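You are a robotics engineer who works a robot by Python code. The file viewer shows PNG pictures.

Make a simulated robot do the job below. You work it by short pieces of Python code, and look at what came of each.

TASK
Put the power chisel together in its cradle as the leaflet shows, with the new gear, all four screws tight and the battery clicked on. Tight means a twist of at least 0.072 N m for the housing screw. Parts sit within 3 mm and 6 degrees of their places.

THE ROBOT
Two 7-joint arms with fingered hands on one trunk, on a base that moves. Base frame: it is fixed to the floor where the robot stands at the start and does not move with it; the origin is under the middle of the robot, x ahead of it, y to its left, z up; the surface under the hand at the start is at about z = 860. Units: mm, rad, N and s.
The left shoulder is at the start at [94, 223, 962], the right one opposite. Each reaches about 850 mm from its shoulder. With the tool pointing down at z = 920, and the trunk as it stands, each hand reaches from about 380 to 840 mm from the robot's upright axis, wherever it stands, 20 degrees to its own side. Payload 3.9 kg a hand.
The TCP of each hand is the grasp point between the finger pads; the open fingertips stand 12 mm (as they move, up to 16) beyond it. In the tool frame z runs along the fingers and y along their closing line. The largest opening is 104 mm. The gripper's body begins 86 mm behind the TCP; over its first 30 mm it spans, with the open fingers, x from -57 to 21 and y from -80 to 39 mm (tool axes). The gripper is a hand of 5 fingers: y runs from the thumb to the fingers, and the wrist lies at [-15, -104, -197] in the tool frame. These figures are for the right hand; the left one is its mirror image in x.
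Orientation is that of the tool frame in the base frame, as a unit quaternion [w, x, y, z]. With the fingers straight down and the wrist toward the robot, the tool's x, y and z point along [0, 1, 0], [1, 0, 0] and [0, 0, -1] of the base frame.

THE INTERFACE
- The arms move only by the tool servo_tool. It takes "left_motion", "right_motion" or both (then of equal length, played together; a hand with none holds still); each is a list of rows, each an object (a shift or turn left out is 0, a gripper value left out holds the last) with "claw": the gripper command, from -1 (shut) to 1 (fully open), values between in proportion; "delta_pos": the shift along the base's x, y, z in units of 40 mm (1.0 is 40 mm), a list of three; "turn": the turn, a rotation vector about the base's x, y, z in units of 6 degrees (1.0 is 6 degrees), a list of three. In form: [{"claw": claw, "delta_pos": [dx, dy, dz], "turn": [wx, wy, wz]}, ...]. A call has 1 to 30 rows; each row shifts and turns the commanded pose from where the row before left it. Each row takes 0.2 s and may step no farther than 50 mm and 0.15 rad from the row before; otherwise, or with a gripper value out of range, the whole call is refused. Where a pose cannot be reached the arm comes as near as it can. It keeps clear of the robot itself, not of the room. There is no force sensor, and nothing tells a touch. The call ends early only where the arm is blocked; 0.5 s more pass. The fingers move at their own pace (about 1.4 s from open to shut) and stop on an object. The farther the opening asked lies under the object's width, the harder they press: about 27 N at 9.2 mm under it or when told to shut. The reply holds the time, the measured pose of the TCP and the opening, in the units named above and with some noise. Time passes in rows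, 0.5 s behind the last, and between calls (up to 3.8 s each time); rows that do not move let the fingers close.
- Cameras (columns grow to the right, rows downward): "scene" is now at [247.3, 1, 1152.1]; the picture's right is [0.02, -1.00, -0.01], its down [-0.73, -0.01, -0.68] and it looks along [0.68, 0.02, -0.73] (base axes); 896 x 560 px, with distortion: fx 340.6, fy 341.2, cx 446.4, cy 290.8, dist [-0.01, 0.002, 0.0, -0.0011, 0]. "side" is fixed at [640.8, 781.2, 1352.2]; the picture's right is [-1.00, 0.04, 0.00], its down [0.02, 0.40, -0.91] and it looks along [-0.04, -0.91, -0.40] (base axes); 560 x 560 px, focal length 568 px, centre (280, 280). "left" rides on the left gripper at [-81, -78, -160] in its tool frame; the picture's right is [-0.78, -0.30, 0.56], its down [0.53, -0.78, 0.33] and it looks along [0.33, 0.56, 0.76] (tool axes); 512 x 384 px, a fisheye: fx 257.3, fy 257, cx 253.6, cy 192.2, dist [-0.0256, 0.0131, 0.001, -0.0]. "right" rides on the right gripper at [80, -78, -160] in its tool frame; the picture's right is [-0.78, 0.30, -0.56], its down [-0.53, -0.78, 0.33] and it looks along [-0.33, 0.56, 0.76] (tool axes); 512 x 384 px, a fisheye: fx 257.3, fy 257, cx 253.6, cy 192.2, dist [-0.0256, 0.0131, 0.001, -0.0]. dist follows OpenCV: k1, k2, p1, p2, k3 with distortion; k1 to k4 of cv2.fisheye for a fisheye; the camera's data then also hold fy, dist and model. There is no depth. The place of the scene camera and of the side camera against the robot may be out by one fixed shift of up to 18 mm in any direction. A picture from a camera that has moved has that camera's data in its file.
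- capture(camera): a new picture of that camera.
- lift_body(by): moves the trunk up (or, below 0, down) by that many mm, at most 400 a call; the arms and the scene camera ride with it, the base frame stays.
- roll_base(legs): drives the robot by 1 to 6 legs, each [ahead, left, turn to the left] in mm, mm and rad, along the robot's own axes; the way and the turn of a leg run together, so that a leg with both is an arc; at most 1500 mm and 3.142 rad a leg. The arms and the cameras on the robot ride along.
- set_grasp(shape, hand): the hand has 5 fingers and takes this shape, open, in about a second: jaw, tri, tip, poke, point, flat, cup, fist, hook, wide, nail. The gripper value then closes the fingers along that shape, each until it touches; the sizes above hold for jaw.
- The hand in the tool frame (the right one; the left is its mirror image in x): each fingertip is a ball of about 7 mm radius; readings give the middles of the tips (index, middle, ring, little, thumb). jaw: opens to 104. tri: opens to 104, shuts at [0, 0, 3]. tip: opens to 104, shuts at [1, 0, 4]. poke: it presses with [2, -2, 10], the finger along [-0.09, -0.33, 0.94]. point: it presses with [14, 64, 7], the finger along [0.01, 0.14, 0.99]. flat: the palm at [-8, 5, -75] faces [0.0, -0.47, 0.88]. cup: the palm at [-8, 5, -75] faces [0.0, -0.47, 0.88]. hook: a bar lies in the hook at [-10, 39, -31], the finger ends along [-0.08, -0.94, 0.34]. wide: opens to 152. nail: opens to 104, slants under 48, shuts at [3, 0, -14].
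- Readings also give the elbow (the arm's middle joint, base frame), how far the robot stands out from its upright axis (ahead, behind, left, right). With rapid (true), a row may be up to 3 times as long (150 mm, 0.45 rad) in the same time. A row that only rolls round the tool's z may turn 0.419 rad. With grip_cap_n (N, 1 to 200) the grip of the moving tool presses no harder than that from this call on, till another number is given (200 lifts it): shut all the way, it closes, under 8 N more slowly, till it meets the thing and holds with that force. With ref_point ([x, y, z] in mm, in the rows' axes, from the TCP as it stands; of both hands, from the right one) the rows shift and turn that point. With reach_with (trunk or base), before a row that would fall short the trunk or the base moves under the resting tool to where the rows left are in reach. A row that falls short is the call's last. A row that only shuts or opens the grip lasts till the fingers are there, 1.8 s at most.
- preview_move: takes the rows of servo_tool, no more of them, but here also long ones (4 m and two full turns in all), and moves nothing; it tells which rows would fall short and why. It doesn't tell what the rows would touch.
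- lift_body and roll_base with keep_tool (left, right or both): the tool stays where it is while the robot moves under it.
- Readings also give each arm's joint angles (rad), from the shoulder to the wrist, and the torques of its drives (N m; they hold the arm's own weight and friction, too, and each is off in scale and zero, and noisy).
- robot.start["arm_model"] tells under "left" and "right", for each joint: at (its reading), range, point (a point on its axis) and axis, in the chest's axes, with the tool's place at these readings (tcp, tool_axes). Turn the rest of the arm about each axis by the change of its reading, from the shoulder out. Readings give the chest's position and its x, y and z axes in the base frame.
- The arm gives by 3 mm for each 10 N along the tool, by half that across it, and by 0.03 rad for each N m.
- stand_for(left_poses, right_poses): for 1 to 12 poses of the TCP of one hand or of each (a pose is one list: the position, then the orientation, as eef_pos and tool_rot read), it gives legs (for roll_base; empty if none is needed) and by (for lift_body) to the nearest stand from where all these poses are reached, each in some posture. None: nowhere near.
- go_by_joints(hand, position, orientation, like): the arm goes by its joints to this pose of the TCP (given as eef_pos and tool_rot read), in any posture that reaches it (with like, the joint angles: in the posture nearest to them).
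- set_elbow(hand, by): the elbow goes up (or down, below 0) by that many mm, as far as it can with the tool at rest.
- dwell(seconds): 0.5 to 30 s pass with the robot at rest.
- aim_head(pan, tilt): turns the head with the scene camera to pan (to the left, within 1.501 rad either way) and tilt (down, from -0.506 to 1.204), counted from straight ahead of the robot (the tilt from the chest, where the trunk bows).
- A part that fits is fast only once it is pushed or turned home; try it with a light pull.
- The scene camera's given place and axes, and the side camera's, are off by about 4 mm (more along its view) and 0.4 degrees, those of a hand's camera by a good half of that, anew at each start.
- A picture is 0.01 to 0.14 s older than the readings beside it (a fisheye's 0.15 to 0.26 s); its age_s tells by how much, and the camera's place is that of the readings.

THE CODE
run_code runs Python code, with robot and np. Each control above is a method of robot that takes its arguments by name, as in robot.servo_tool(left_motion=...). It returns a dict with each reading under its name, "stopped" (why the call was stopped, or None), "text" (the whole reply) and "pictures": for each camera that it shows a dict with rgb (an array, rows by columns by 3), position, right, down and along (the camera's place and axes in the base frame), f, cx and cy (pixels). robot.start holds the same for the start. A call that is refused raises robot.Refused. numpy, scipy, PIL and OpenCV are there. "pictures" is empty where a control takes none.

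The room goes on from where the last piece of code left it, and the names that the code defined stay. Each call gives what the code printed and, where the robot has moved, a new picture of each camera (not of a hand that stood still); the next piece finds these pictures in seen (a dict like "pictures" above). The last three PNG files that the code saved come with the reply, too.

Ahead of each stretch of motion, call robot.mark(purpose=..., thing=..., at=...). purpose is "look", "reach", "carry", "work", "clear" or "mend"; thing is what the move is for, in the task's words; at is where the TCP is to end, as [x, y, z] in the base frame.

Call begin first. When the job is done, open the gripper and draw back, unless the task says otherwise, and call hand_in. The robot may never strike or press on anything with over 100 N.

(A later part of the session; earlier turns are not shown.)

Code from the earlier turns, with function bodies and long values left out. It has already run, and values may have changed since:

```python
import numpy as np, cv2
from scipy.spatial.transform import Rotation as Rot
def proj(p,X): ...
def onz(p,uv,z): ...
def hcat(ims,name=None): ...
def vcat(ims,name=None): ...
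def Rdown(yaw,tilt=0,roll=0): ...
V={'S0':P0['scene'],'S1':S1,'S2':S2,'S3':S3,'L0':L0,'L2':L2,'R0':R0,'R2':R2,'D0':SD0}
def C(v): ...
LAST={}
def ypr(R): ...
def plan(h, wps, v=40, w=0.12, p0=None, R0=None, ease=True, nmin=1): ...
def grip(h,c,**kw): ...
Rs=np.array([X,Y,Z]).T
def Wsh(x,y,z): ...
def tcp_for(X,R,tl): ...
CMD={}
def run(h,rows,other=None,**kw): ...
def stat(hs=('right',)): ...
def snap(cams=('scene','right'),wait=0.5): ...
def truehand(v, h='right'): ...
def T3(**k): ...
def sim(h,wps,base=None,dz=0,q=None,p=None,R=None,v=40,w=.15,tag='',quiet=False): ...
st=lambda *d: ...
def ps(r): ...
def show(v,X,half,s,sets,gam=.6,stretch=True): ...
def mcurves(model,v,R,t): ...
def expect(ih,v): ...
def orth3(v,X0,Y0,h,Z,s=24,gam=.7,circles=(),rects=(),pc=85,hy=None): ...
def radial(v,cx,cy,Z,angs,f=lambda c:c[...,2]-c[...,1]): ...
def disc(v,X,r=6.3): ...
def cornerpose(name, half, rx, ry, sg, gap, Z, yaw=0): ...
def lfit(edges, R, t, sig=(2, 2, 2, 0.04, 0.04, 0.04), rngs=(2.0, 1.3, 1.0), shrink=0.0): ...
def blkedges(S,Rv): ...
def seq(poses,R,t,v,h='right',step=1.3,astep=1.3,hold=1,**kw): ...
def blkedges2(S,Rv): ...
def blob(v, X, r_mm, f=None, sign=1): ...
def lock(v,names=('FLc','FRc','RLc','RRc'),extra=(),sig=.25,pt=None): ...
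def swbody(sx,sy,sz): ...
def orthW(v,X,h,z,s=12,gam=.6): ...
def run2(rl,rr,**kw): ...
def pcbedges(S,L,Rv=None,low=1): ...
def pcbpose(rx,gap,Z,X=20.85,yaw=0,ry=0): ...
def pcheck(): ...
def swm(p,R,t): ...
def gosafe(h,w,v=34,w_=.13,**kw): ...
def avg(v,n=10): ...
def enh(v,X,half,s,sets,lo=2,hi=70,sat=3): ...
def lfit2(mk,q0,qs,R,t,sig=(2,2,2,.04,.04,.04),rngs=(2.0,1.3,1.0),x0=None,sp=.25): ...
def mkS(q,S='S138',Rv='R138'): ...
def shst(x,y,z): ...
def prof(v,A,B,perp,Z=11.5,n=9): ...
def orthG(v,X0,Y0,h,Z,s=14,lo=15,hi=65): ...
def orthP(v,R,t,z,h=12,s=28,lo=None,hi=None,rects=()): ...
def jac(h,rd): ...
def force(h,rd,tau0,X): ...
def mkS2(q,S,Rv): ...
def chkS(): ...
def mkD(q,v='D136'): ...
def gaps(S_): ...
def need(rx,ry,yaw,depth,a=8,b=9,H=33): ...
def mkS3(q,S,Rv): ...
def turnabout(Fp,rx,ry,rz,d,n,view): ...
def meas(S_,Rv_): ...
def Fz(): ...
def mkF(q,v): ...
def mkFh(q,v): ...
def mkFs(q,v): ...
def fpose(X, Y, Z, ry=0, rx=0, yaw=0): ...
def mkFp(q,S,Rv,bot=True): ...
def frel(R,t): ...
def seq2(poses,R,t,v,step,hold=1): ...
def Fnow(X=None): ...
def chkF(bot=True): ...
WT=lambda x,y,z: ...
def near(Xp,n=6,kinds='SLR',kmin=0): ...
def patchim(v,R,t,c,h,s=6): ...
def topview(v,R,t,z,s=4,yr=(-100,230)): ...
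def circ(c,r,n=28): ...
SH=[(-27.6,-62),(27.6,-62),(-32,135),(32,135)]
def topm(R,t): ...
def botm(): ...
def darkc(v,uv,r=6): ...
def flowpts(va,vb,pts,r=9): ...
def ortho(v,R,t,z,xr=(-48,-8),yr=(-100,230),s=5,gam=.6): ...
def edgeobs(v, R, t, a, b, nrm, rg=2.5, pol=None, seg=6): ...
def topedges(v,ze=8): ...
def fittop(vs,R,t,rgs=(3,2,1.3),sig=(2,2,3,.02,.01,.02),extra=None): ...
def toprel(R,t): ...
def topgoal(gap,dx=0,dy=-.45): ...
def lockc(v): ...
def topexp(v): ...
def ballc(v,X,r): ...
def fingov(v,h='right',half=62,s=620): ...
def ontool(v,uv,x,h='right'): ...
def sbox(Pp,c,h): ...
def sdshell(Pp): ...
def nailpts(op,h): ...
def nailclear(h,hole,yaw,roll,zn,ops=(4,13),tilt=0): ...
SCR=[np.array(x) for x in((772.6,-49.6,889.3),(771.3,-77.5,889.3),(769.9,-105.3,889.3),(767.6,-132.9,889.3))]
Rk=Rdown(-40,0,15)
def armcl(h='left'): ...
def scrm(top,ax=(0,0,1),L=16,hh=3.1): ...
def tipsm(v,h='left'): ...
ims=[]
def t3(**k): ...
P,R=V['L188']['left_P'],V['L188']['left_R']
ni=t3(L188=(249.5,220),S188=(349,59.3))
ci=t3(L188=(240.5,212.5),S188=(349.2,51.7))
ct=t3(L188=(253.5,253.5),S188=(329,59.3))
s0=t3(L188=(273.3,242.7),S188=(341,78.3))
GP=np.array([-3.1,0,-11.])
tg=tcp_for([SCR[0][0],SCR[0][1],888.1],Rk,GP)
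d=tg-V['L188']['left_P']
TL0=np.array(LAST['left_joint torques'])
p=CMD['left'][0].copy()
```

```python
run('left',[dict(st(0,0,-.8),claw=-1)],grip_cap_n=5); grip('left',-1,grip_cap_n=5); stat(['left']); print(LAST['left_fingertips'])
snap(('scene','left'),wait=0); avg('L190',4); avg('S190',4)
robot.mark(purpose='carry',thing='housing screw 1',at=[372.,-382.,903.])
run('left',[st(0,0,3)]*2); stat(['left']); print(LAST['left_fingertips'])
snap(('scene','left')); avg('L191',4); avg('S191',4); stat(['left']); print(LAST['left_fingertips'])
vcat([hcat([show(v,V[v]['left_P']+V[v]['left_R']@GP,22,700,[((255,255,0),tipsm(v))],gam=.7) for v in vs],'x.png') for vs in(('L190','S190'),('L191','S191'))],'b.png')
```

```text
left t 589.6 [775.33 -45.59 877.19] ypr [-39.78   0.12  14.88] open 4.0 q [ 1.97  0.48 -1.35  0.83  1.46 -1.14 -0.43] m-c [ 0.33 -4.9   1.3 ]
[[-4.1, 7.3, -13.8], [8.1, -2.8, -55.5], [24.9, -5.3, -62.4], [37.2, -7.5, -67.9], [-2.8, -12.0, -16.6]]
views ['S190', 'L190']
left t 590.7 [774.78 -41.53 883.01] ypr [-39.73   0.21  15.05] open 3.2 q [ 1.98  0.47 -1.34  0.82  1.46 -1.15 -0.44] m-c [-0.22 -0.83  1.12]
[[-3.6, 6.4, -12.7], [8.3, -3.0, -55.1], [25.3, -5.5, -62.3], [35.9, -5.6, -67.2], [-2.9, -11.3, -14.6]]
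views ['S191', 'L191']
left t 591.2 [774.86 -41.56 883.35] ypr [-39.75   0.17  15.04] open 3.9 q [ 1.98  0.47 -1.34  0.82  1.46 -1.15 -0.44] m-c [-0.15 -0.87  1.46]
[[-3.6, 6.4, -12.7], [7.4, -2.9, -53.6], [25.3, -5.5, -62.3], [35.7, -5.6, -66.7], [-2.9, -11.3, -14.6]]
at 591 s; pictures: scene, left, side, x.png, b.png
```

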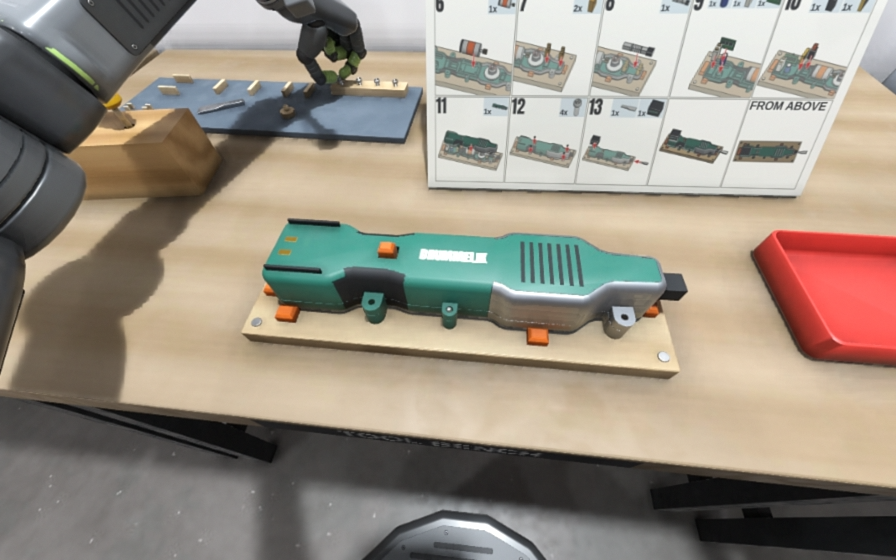

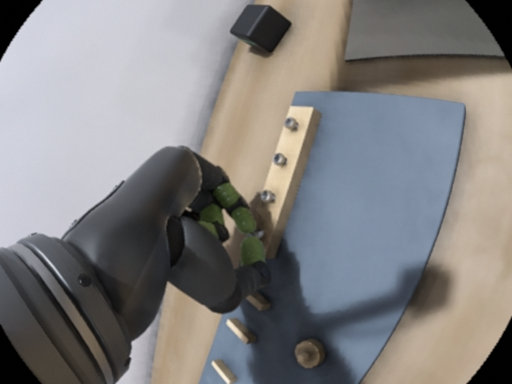

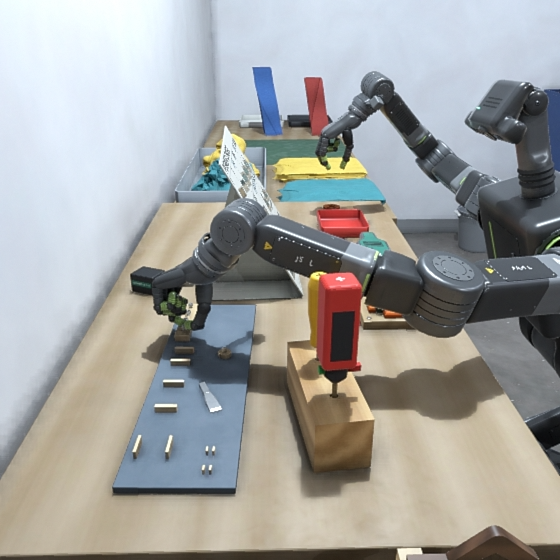

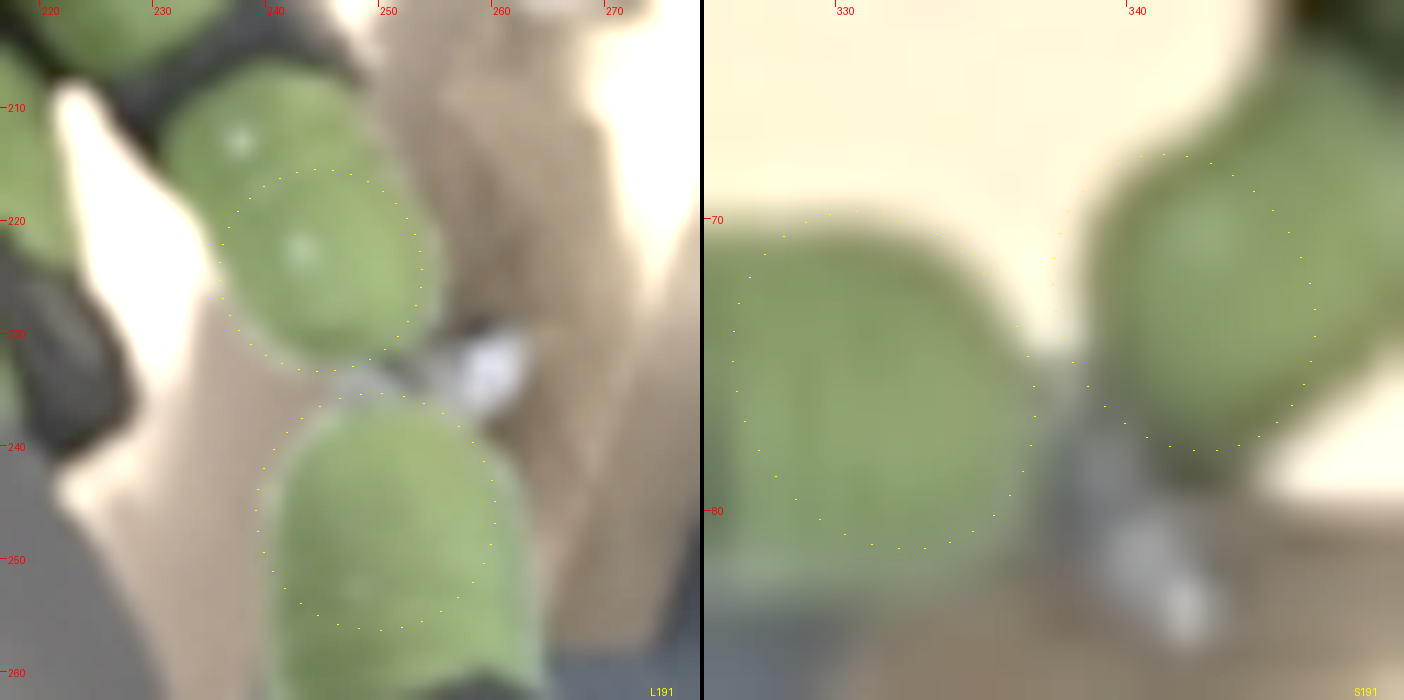

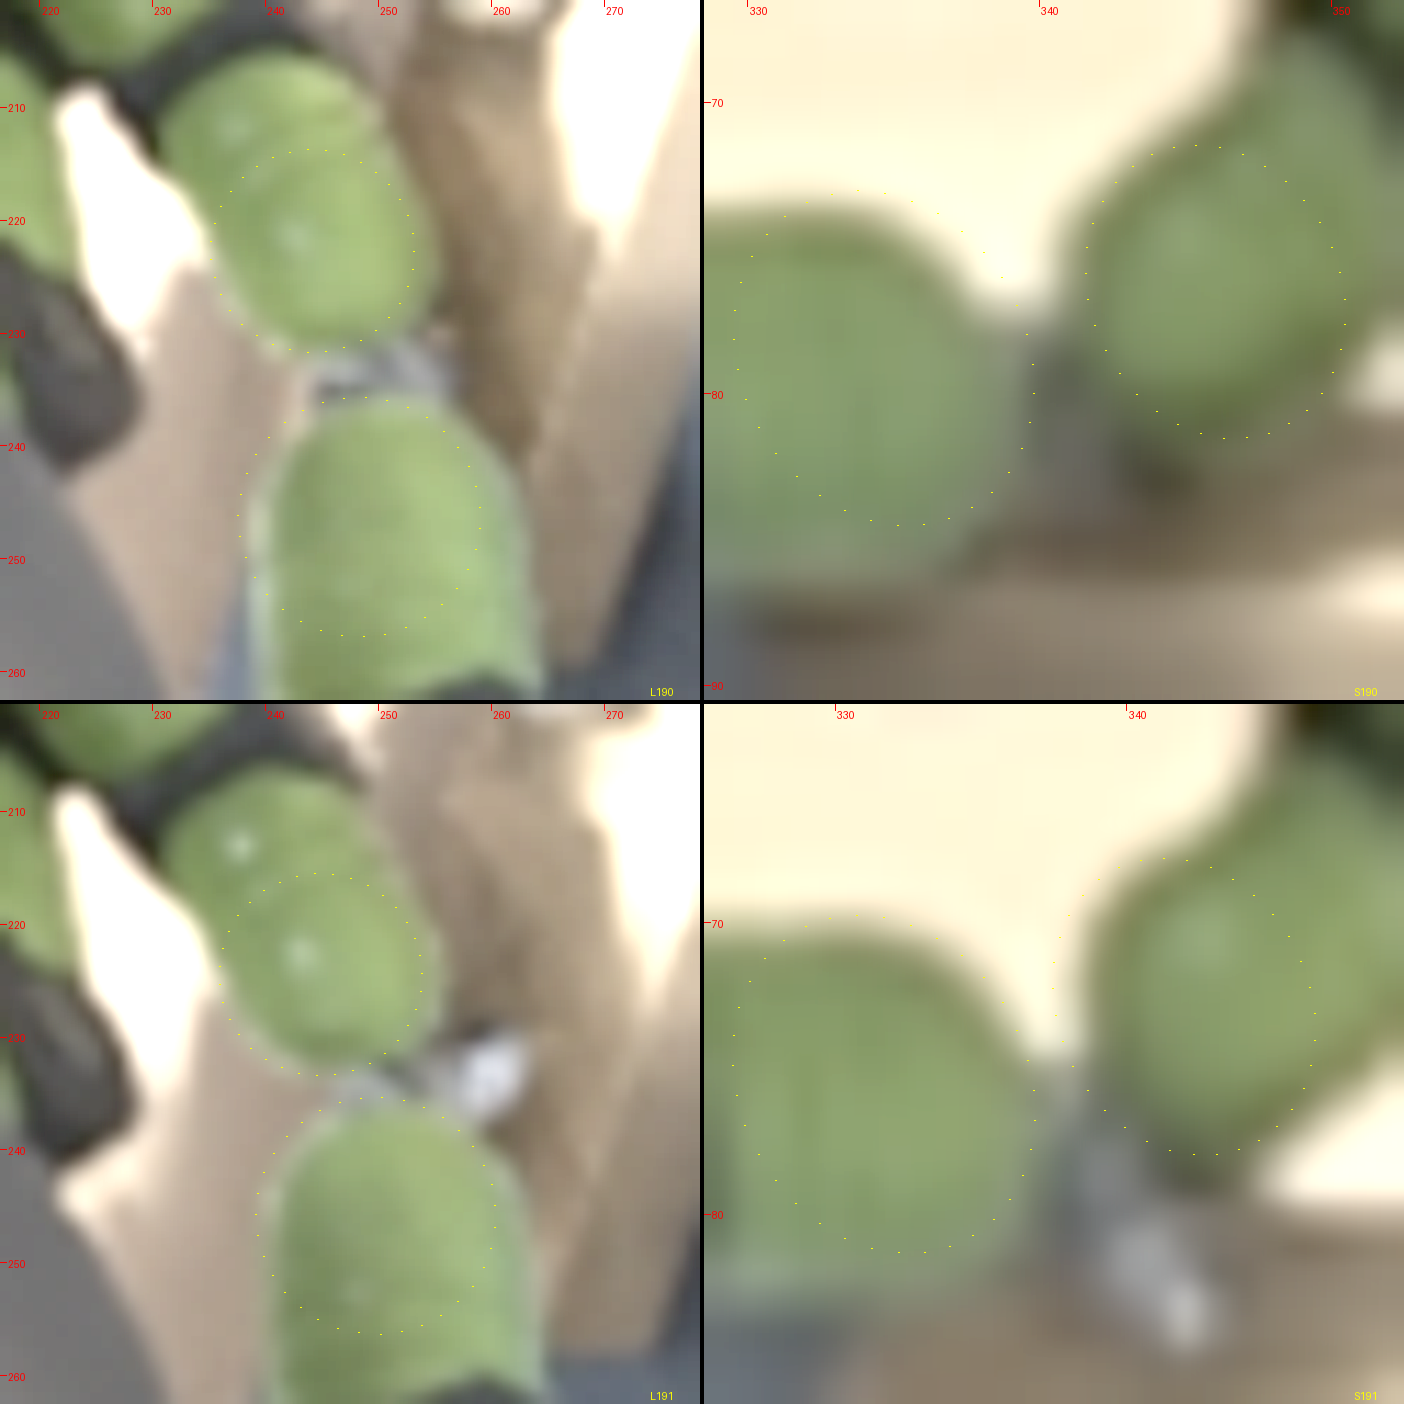

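```python
avg('L191',10); avg('S191',10)
P,R=V['L191']['left_P'],V['L191']['left_R']
a=t3(L191=(260,233.2),S191=(342,83.5)); b=t3(L191=(250,234.5),S191=(338,77)); print(a,b,R.T@(a-P),R.T@(b-P),np.linalg.norm(a-b))
H0=np.array([772.6,-49.6,881.3])
hcat([enh(v,P+R@[-3,0,-4],16,800,[((255,0,255),[circ(H0,2.3)])],lo=1,hi=80,sat=1.5) for v in('L191','S191')],'b.png')
```

```text
[772.7 -47.  880.6] [771.4 -44.8 890.7] [-6.09  1.83  1.21] [-2.64 -0.61 -8.32] 10.418253212511233
at 591 s; pictures: b.png
```

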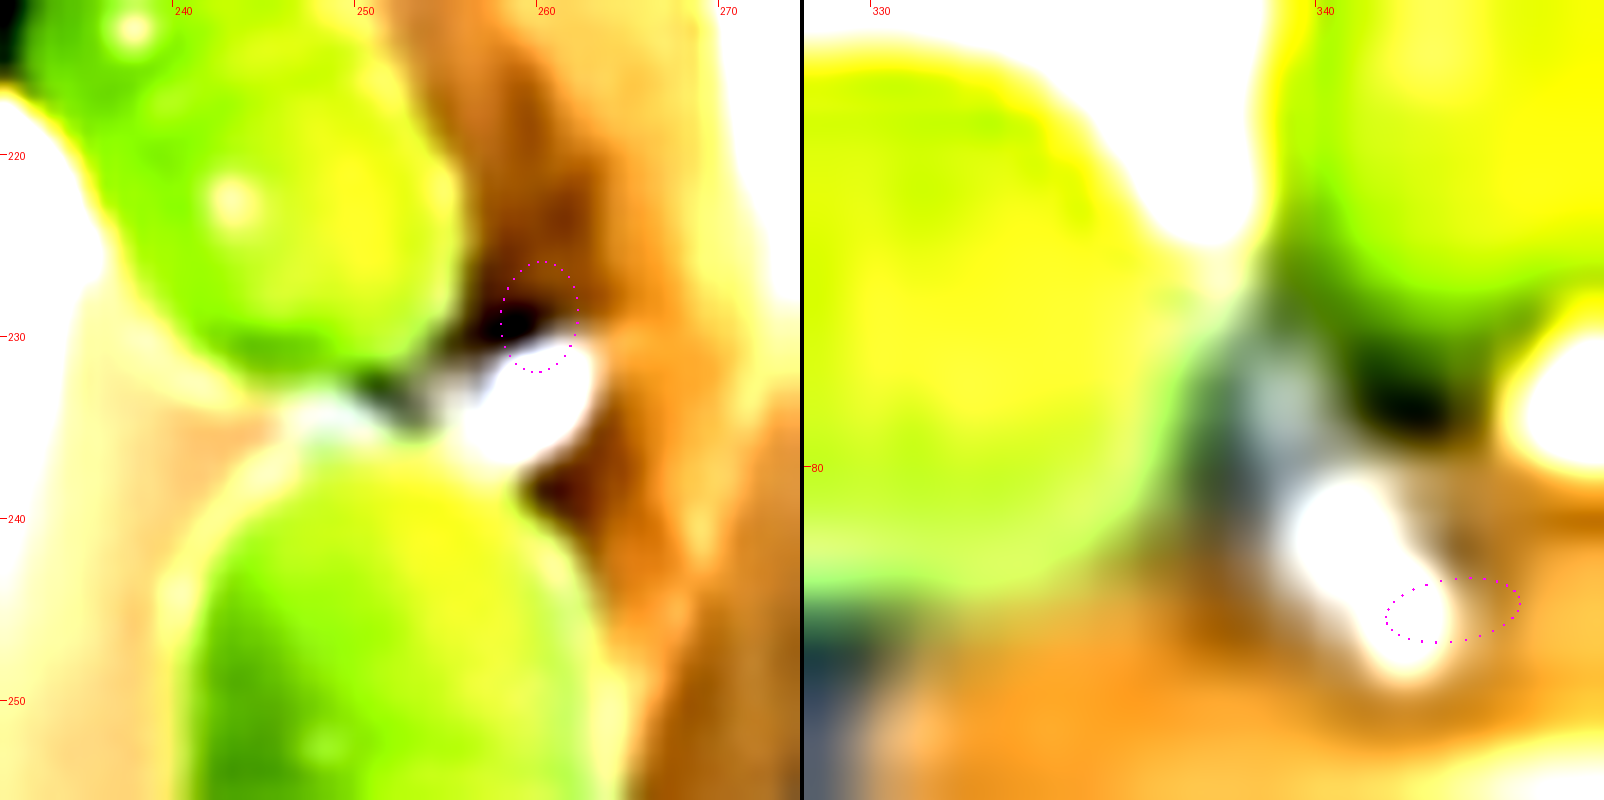

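```python
run('left',[st(.6,-2.2,1.5),st(.2,0,3),st(0,0,4),st(0,0,5),st(0,0,6),st(0,0,6)]); stat(['left']); print(LAST['left_fingertips'])
snap(('scene','left')); avg('L192',8); avg('S192',8); stat(['left'])
hcat([show(v,V[v]['left_P']+V[v]['left_R']@[-3,0,-2],22,800,[((255,255,0),tipsm(v))],gam=.7) for v in('L192','S192')],'b.png')
```

```text
left t 592.7 [776.75 -46.12 908.29] ypr [-39.73   0.08  15.  ] open 3.6 q [ 2.03  0.44 -1.36  0.75  1.5  -1.18 -0.47] m-c [ 0.94 -3.23  0.9 ]
[[-4.6, 6.3, -14.0], [7.4, -2.9, -53.6], [25.3, -5.5, -62.3], [35.5, -7.4, -67.0], [-2.9, -11.3, -14.6]]
views ['S192', 'L192']
left t 593.2 [775.33 -45.27 909.76] ypr [-39.74   0.11  14.95] open 3.6 q [ 2.03  0.44 -1.36  0.76  1.5  -1.18 -0.46] m-c [-0.48 -2.37  2.36]
at 593 s; pictures: scene, left, side, b.png
```

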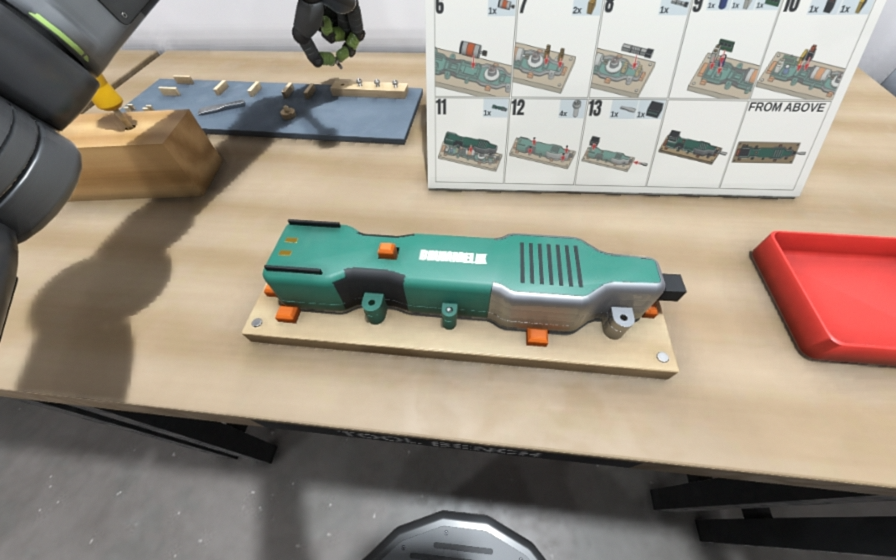

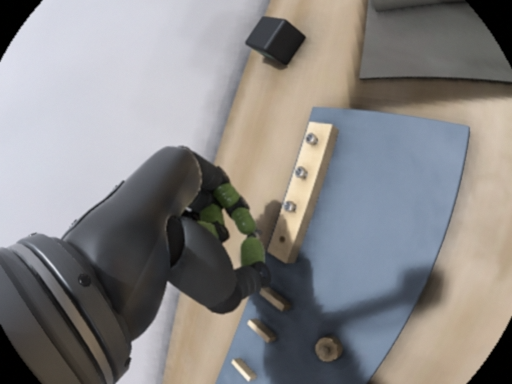

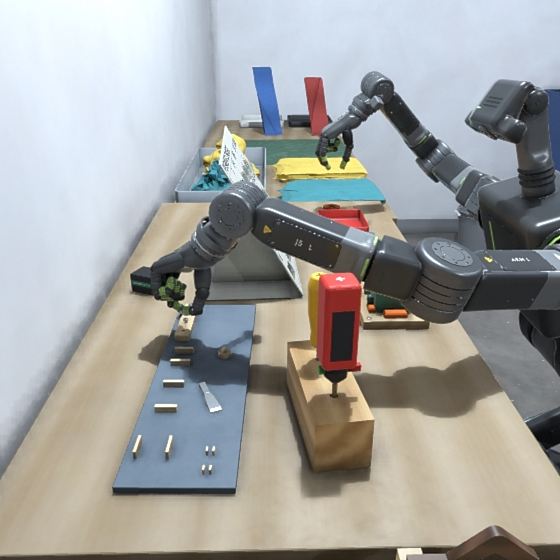

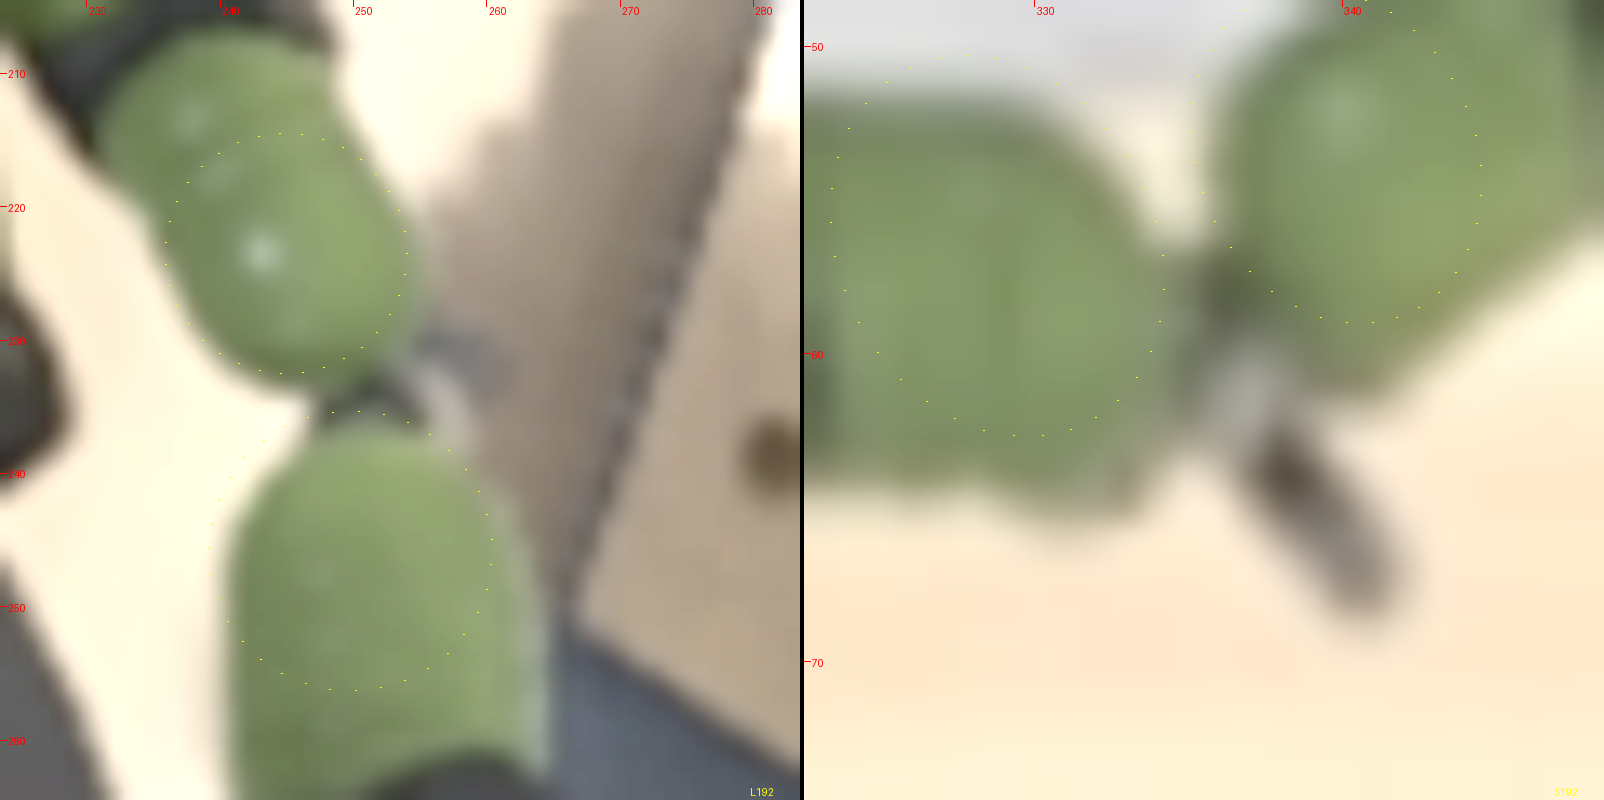

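```python
P,R=V['L192']['left_P'],V['L192']['left_R']
a=t3(L192=(259.3,231.7),S192=(341,67.4)); b=t3(L192=(252,235),S192=(336,60)); ax=(b-a)/np.linalg.norm(b-a); print(a,b,R.T@(a-P),R.T@(b-P),np.linalg.norm(a-b),ax,R.T@ax)
print([(proj(C(v),X)-uv).round(1) for X,uvs in((a,((259.3,231.7),(341,67.4))),(b,((252,235),(336,60)))) for v,uv in zip(('L192','S192'),uvs)])
avg('D192',1) if 'D192' in V else None
p=dict(robot.capture(camera='side')['pictures']['side']); p['cam']='side'; p['st']=0; p['rd']=V['L192']['rd']; V['D192']=p; avg('D192',15)
L=np.linalg.norm(a-b)
hcat([show(v,P+R@[-3,0,-2],hf,600,[((255,0,255),scrm(b+1.55*ax,ax,L=L-1.55))],gam=.7) for v,hf in(('L192',18),('S192',18),('D192',25))],'b.png')
print(onz(C('L192'),np.array([281.7,238.6]),881.3))
```

```text
[779.1 -49.9 902.1] [772.3 -48.3 914.8] [-3.09  5.88  7.09] [-2.82 -0.4  -5.97] 14.494481708567548 [-0.47  0.11  0.88] [ 0.02 -0.43 -0.9 ]
[array([-0.1, -0.5]), array([-0.3,  0.1]), array([-0. , -0.1]), array([-0.1,  0. ])]
[772.27 -47.33 881.3 ]
at 593 s; pictures: b.png
```

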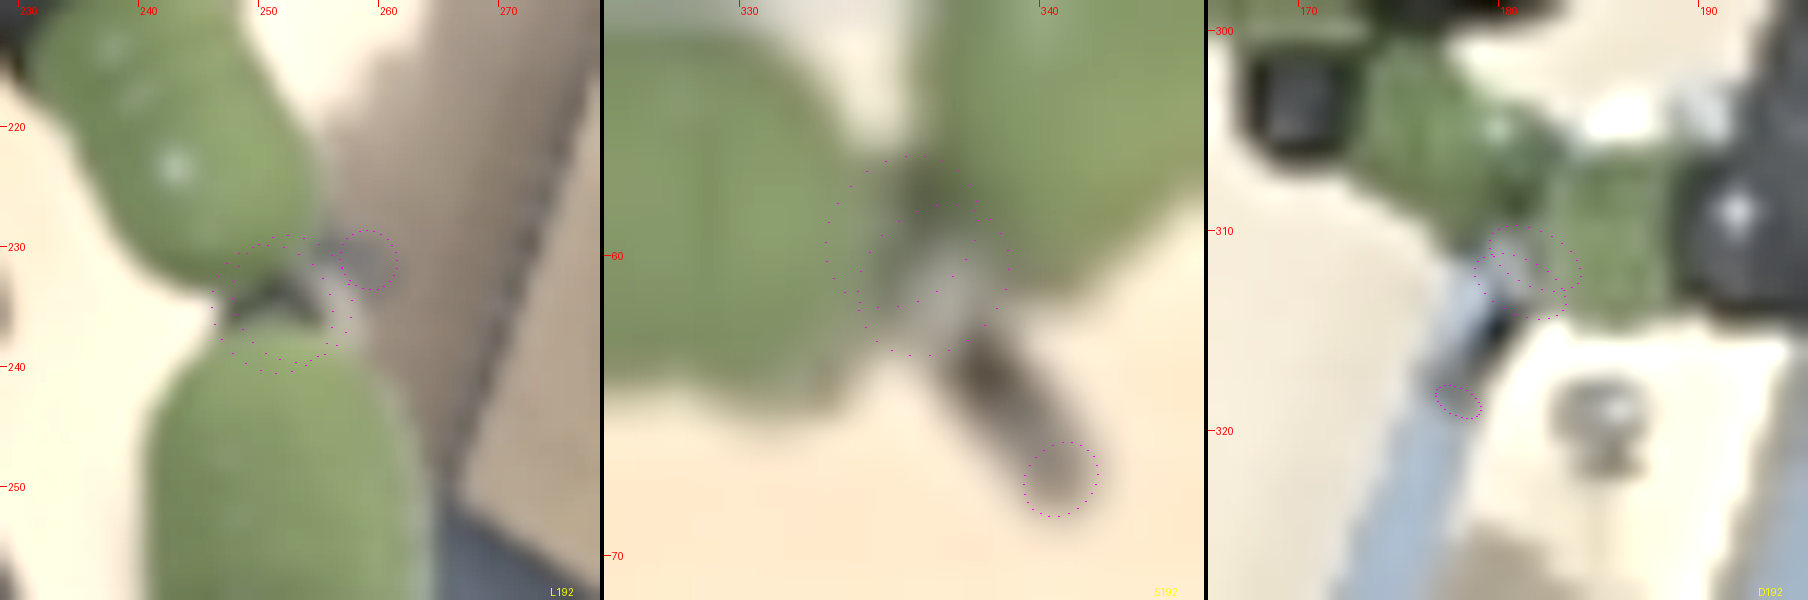

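```python
def nailpts(op,h):
    e=(op-15)/2; ch=[[((3.5,14.7+e-1.5,-13.5),6.7),((4.5,31+e-1.5,-18.5),6.5),((5,48+e*.8,-38),7.5),((6,35,-82),9)],[((2.9,-16.7-e,-14.7),7.3),((3,-39-e,-22),9.5),((0,-48-e*.5,-60),11)],
      [((-10,30,-72),8),((-10,24,-29.5),7),((-9,-4,-37),6.5),((-9,-3,-56),6.5)],[((-26,28,-75),8),((-26,22,-35),7),((-25,-5,-43),6.5)],[((-42,22,-80),8),((-40,16,-45),6.5),((-37,-6,-50),6)],
      [((3.5,11+e-1.5,-5),2.5),((4,20+e-1.5,-10),3.5)],[((3,-12.5-e,-6),2.5),((3,-22-e,-11),4)]]
    Pp=[];Rr=[];nm=[]
    for n,c in zip('itmrlNT',ch):
        for j,((a,ra),(b,rb)) in enumerate(zip(c[:-1],c[1:])):
            for s in np.linspace(0,1,7): Pp.append(np.array(a)*(1-s)+np.array(b)*s); Rr.append(ra*(1-s)+rb*s); nm.append(n+'%.1f'%(j+s))
    return np.array(Pp)*[1 if h=='right' else -1,1,1],np.array(Rr),nm
def alignR(a,b):
    a=np.array(a,float)/np.linalg.norm(a); b=np.array(b,float)/np.linalg.norm(b); c=np.cross(a,b); s=np.linalg.norm(c)
    return np.eye(3) if s<1e-9 else Rot.from_rotvec(c/s*np.arctan2(s,a@b)).as_matrix()
def scrpose(tipT,axT,hole,yaw,depth,tx=0,ty=0,h='left'):
    # shell-frame hand pose with the screw's axis through the hole's mouth, its tip 'depth' inside; tx,ty: slant of the head toward +X,+Y in degrees
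    R0=Rdown(yaw); up=np.array([np.tan(np.radians(tx)),np.tan(np.radians(ty)),1.]); up/=np.linalg.norm(up)
    R=alignR([0,0,1],up)@alignR(R0@axT,[0,0,1])@R0; tip=np.array([hole[0],hole[1],21.8-min(depth,4)/2])-up*(depth-min(depth,4)/2)
    return tip-R@tipT,R
def scrclear(P,R,ops=(4,12),h='left'):
    best=(99,'')
    for op in ops:
        Pp,Rr,nm=nailpts(op,h); d=sdshell(P+Pp@R.T)-Rr; k=d.argmin()
        if d[k]<best[0]: best=(round(float(d[k]),1),nm[k])
    return best
tipT=R.T@(a-P); axT=R.T@ax
for hole in SH:
    sg=np.sign(hole[0])
    for tx in(0,6,12):
        c=sorted([(scrclear(*scrpose(tipT,axT,hole,yw,4,sg*tx)),yw) for yw in range(-150,-29,3)],reverse=True); print(hole,tx,c[:4])
```

```text
(-27.6, -62) 0 [((1.6, 't0.3'), -99), ((1.5, 'm1.3'), -96), ((1.2, 't0.2'), -102), ((0.7, 't0.2'), -105)]
(-27.6, -62) 6 [((3.3, 'N0.0'), -96), ((3.2, 'm1.3'), -93), ((3.2, 'N0.0'), -99), ((3.2, 'N0.0'), -102)]
(-27.6, -62) 12 [((3.2, 'N0.0'), -90), ((3.1, 'N0.0'), -93), ((3.0, 'm1.2'), -87), ((3.0, 'N0.0'), -96)]
(27.6, -62) 0 [((3.0, 't0.0'), -93), ((2.6, 't0.3'), -90), ((2.3, 'i0.5'), -96), ((2.1, 't0.3'), -87)]
(27.6, -62) 6 [((3.6, 'N0.0'), -96), ((3.5, 'N0.0'), -87), ((3.5, 'N0.0'), -90), ((3.5, 'N0.0'), -93)]
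(27.6, -62) 12 [((3.7, 'N0.0'), -99), ((3.6, 'N0.0'), -96), ((3.5, 'N0.0'), -93), ((3.4, 'N0.0'), -90)]
(-32, 135) 0 [((-2.7, 'T1.0'), -126), ((-3.3, 'T1.0'), -129), ((-3.6, 'r1.0'), -123), ((-3.7, 'T1.0'), -132)]
(-32, 135) 6 [((-0.1, 'T1.0'), -126), ((-0.5, 'T1.0'), -129), ((-0.8, 'T1.0'), -132), ((-1.1, 'r1.0'), -123)]
(-32, 135) 12 [((2.0, 'N0.2'), -126), ((2.0, 'N0.2'), -129), ((1.9, 'T1.0'), -132), ((1.6, 'T1.0'), -135)]
(32, 135) 0 [((1.3, 't0.2'), -81), ((0.8, 't0.2'), -78), ((0.5, 'i1.2'), -84), ((0.4, 't0.2'), -75)]
(32, 135) 6 [((3.4, 'N0.0'), -81), ((3.2, 't0.3'), -78), ((2.9, 'T1.0'), -75), ((2.4, 'T1.0'), -72)]
(32, 135) 12 [((3.2, 'N0.0'), -81), ((3.1, 'i1.0'), -84), ((3.1, 'N0.0'), -78), ((3.0, 'N0.0'), -72)]
at 593 s; pictures: none, as the robot has not moved
```

```python
def toW(PR): return Wsh(*PR[0]),Rs@PR[1]
Pn,Rn=toW(scrpose(tipT,axT,SH[0],-96,0,-4)); print(Pn,ypr(Rn))
from scipy.spatial.transform import Slerp
def slerp(Ra,Rb,s): return Rot.from_rotvec(s*Rot.from_matrix(Rb@Ra.T).as_rotvec()).as_matrix()@Ra
R0=CMD['left'][1]
w=[(np.array([700.,-50,950]),slerp(R0,Rn,.1),None),(np.array([540.,-110,975]),slerp(R0,Rn,.4),None),(np.array([420.,-290,975]),slerp(R0,Rn,.85),None),(Pn+[-3,0,26],Rn,None)]
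sim('left',w)
rows=plan('left',w,34,.12,p0=CMD['left'][0],R0=R0); print(len(rows),robot.preview_move(left_motion=rows[:30])['text'][:200])
```

```text
[ 376.21 -379.1   908.99] [-94.88  25.99   5.58]
 rows 15 ikerr 0.000 margin (0.37, 6, 11) {'ydrv': (43, 'fore', 0)} q [ 2.25 -0.01 -1.34  1.61  1.89 -1.58 -0.01] elbow [ 391.  -77. 1091.]
19 every row is in reach
left fingertips at the last pose, as now bent (base frame): [[367.0, -392.0, 944.0], [374.0, -402.0, 985.0], [390.0, -405.0, 995.0], [400.0, -408.0, 1001.0], [369.0, -376.0, 953.
at 593 s; pictures: scene, side
```

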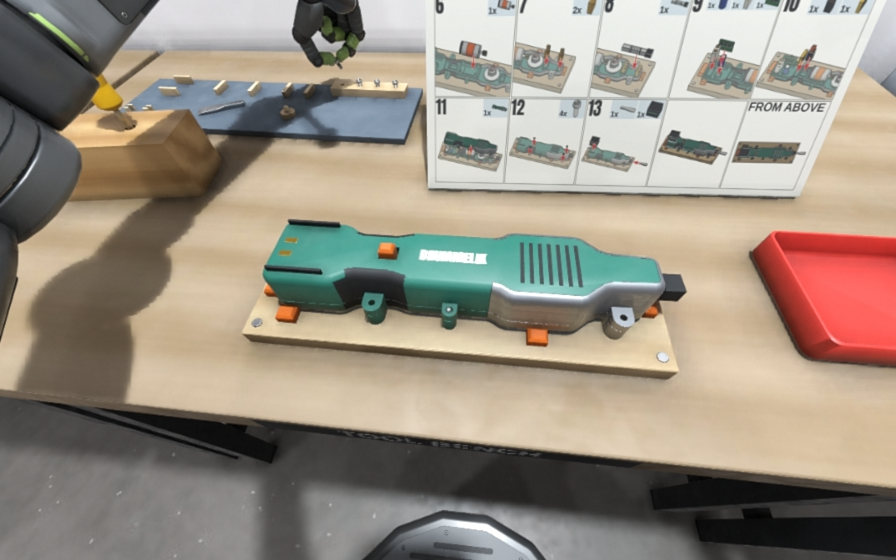

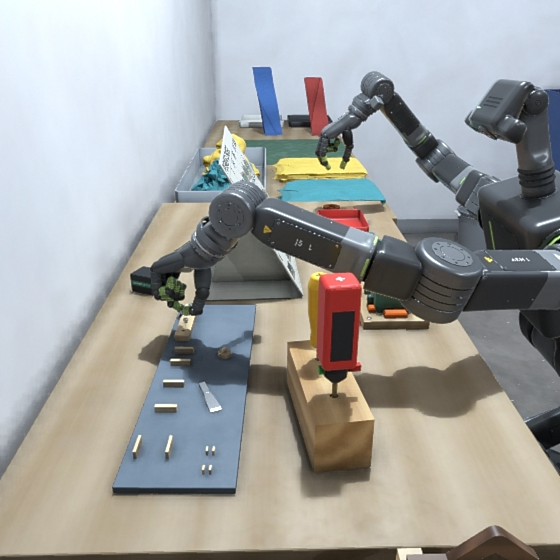

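```python
robot.mark(purpose='carry',thing='housing screw 1',at=[float(x) for x in Pn])
gosafe('left',w,v=34,w_=.12); stat(['left']); print(LAST['left_fingertips'])
snap(('scene','left','side')); avg('L193',6); avg('S193',6)
def scrW(v,tipT,axT,L=13):
    P,R=truehand(v,'left'); return scrm(P+R@(tipT+axT*(L+3.1)),R@axT,L=L)
HN=Wsh(-27.2,-62.6,21.8)
hcat([show(v,HN+[0,0,20],34,800,[((255,0,255),scrW('L193',tipT,axT)),((255,255,0),[circ(HN,2.65)])],gam=.7) for v in('L193','S193')],'b.png')
```

```text
rows 19 err [ 0.58 -3.36 -0.4 ] [0.11 0.13 0.15] meas-cmd [ 0.58 -3.36 -0.4 ] [0.11 0.13 0.15]
left t 597.5 [ 373.78 -382.47  934.59] ypr [-94.8   26.09   5.42] open 1.6 q [ 2.23 -0.01 -1.33  1.61  1.87 -1.59 -0.  ] m-c [ 0.58 -3.36 -0.4 ]
[[-4.3, 7.6, -12.6], [7.4, -2.9, -53.6], [25.3, -5.5, -62.3], [35.5, -7.4, -67.0], [-3.0, -10.8, -14.8]]
views ['S193', 'L193', 'D193']
at 598 s; pictures: scene, left, side, b.png
```

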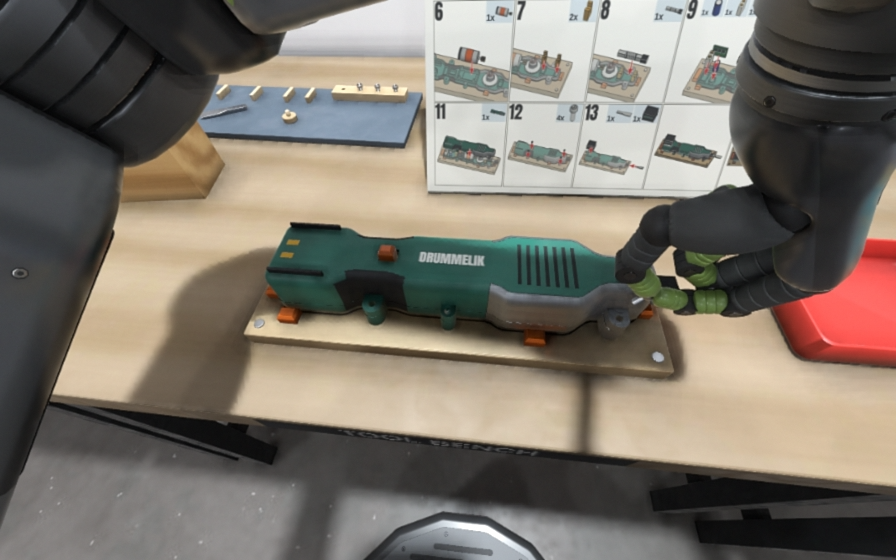

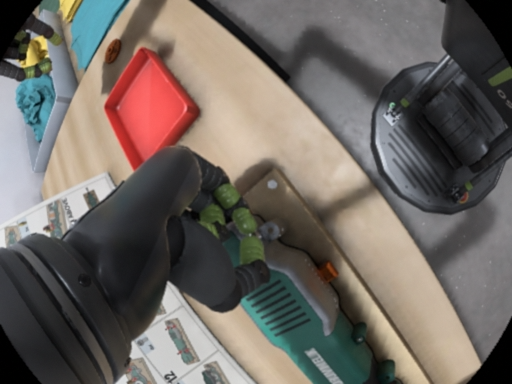

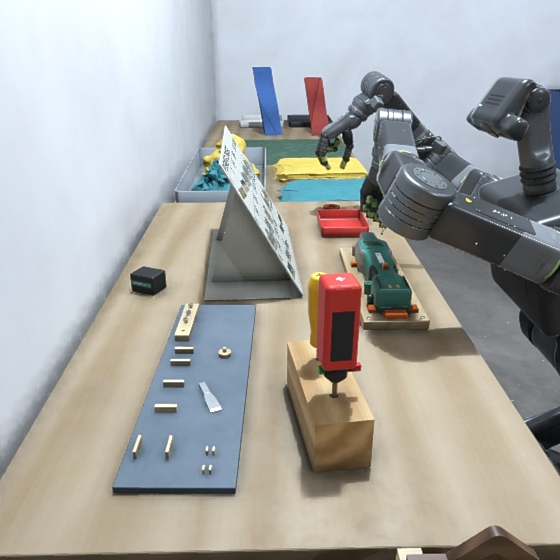

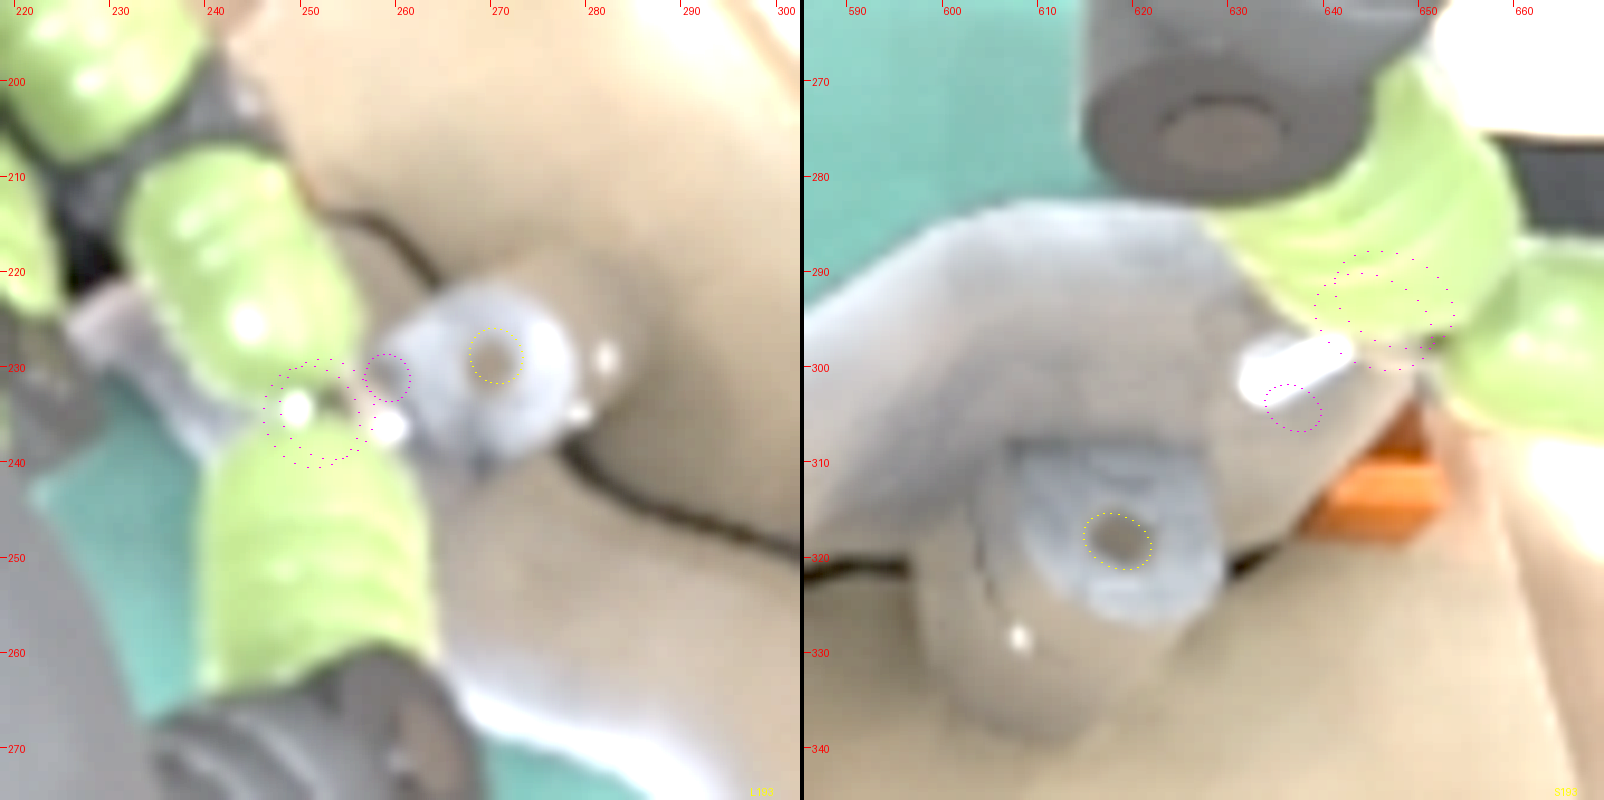

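```python
avg('D193',20); avg('L193',10); avg('S193',10)
P,R=V['L193']['left_P'],V['L193']['left_R']; X=P+R@[-3,2,0]
hcat([show(v,X,hf,640,[((255,0,255),scrW('L193',tipT,axT))],gam=1.,stretch=False) for v,hf in(('L193',15),('S193',15),('D193',22))],'a.png')
hcat([enh(v,X,hf,640,[],lo=3,hi=90,sat=1.5) for v,hf in(('L193',15),('S193',15),('D193',22))],'b.png')
for la in((259.3,236.3),(259.3,231.5),(260,234)):
    a=t3(L193=la,S193=(633.8,301.5)); print(la,a,R.T@(a-P),[(proj(C(v),a)-uv).round(1) for v,uv in zip(('L193','S193'),(la,(633.8,301.5)))],proj(C('D193'),a))
```

```text
(259.3, 236.3) [ 371.5 -380.8  928.6] [-2.7   1.44  5.77] [array([ 0.3, -0.4]), array([-0.2, -0.5])] [382.27 233.77]
(259.3, 231.5) [ 373.4 -383.8  923.4] [-0.89  6.26  9.39] [array([-0.9,  1.2]), array([0.5, 1.5])] [380.96 235.56]
(260, 234) [ 371.7 -381.8  926.9] [-2.52  3.06  6.89] [array([-0.4,  0.5]), array([0.2, 0.7])] [382.03 234.35]
at 598 s; pictures: a.png, b.png
```

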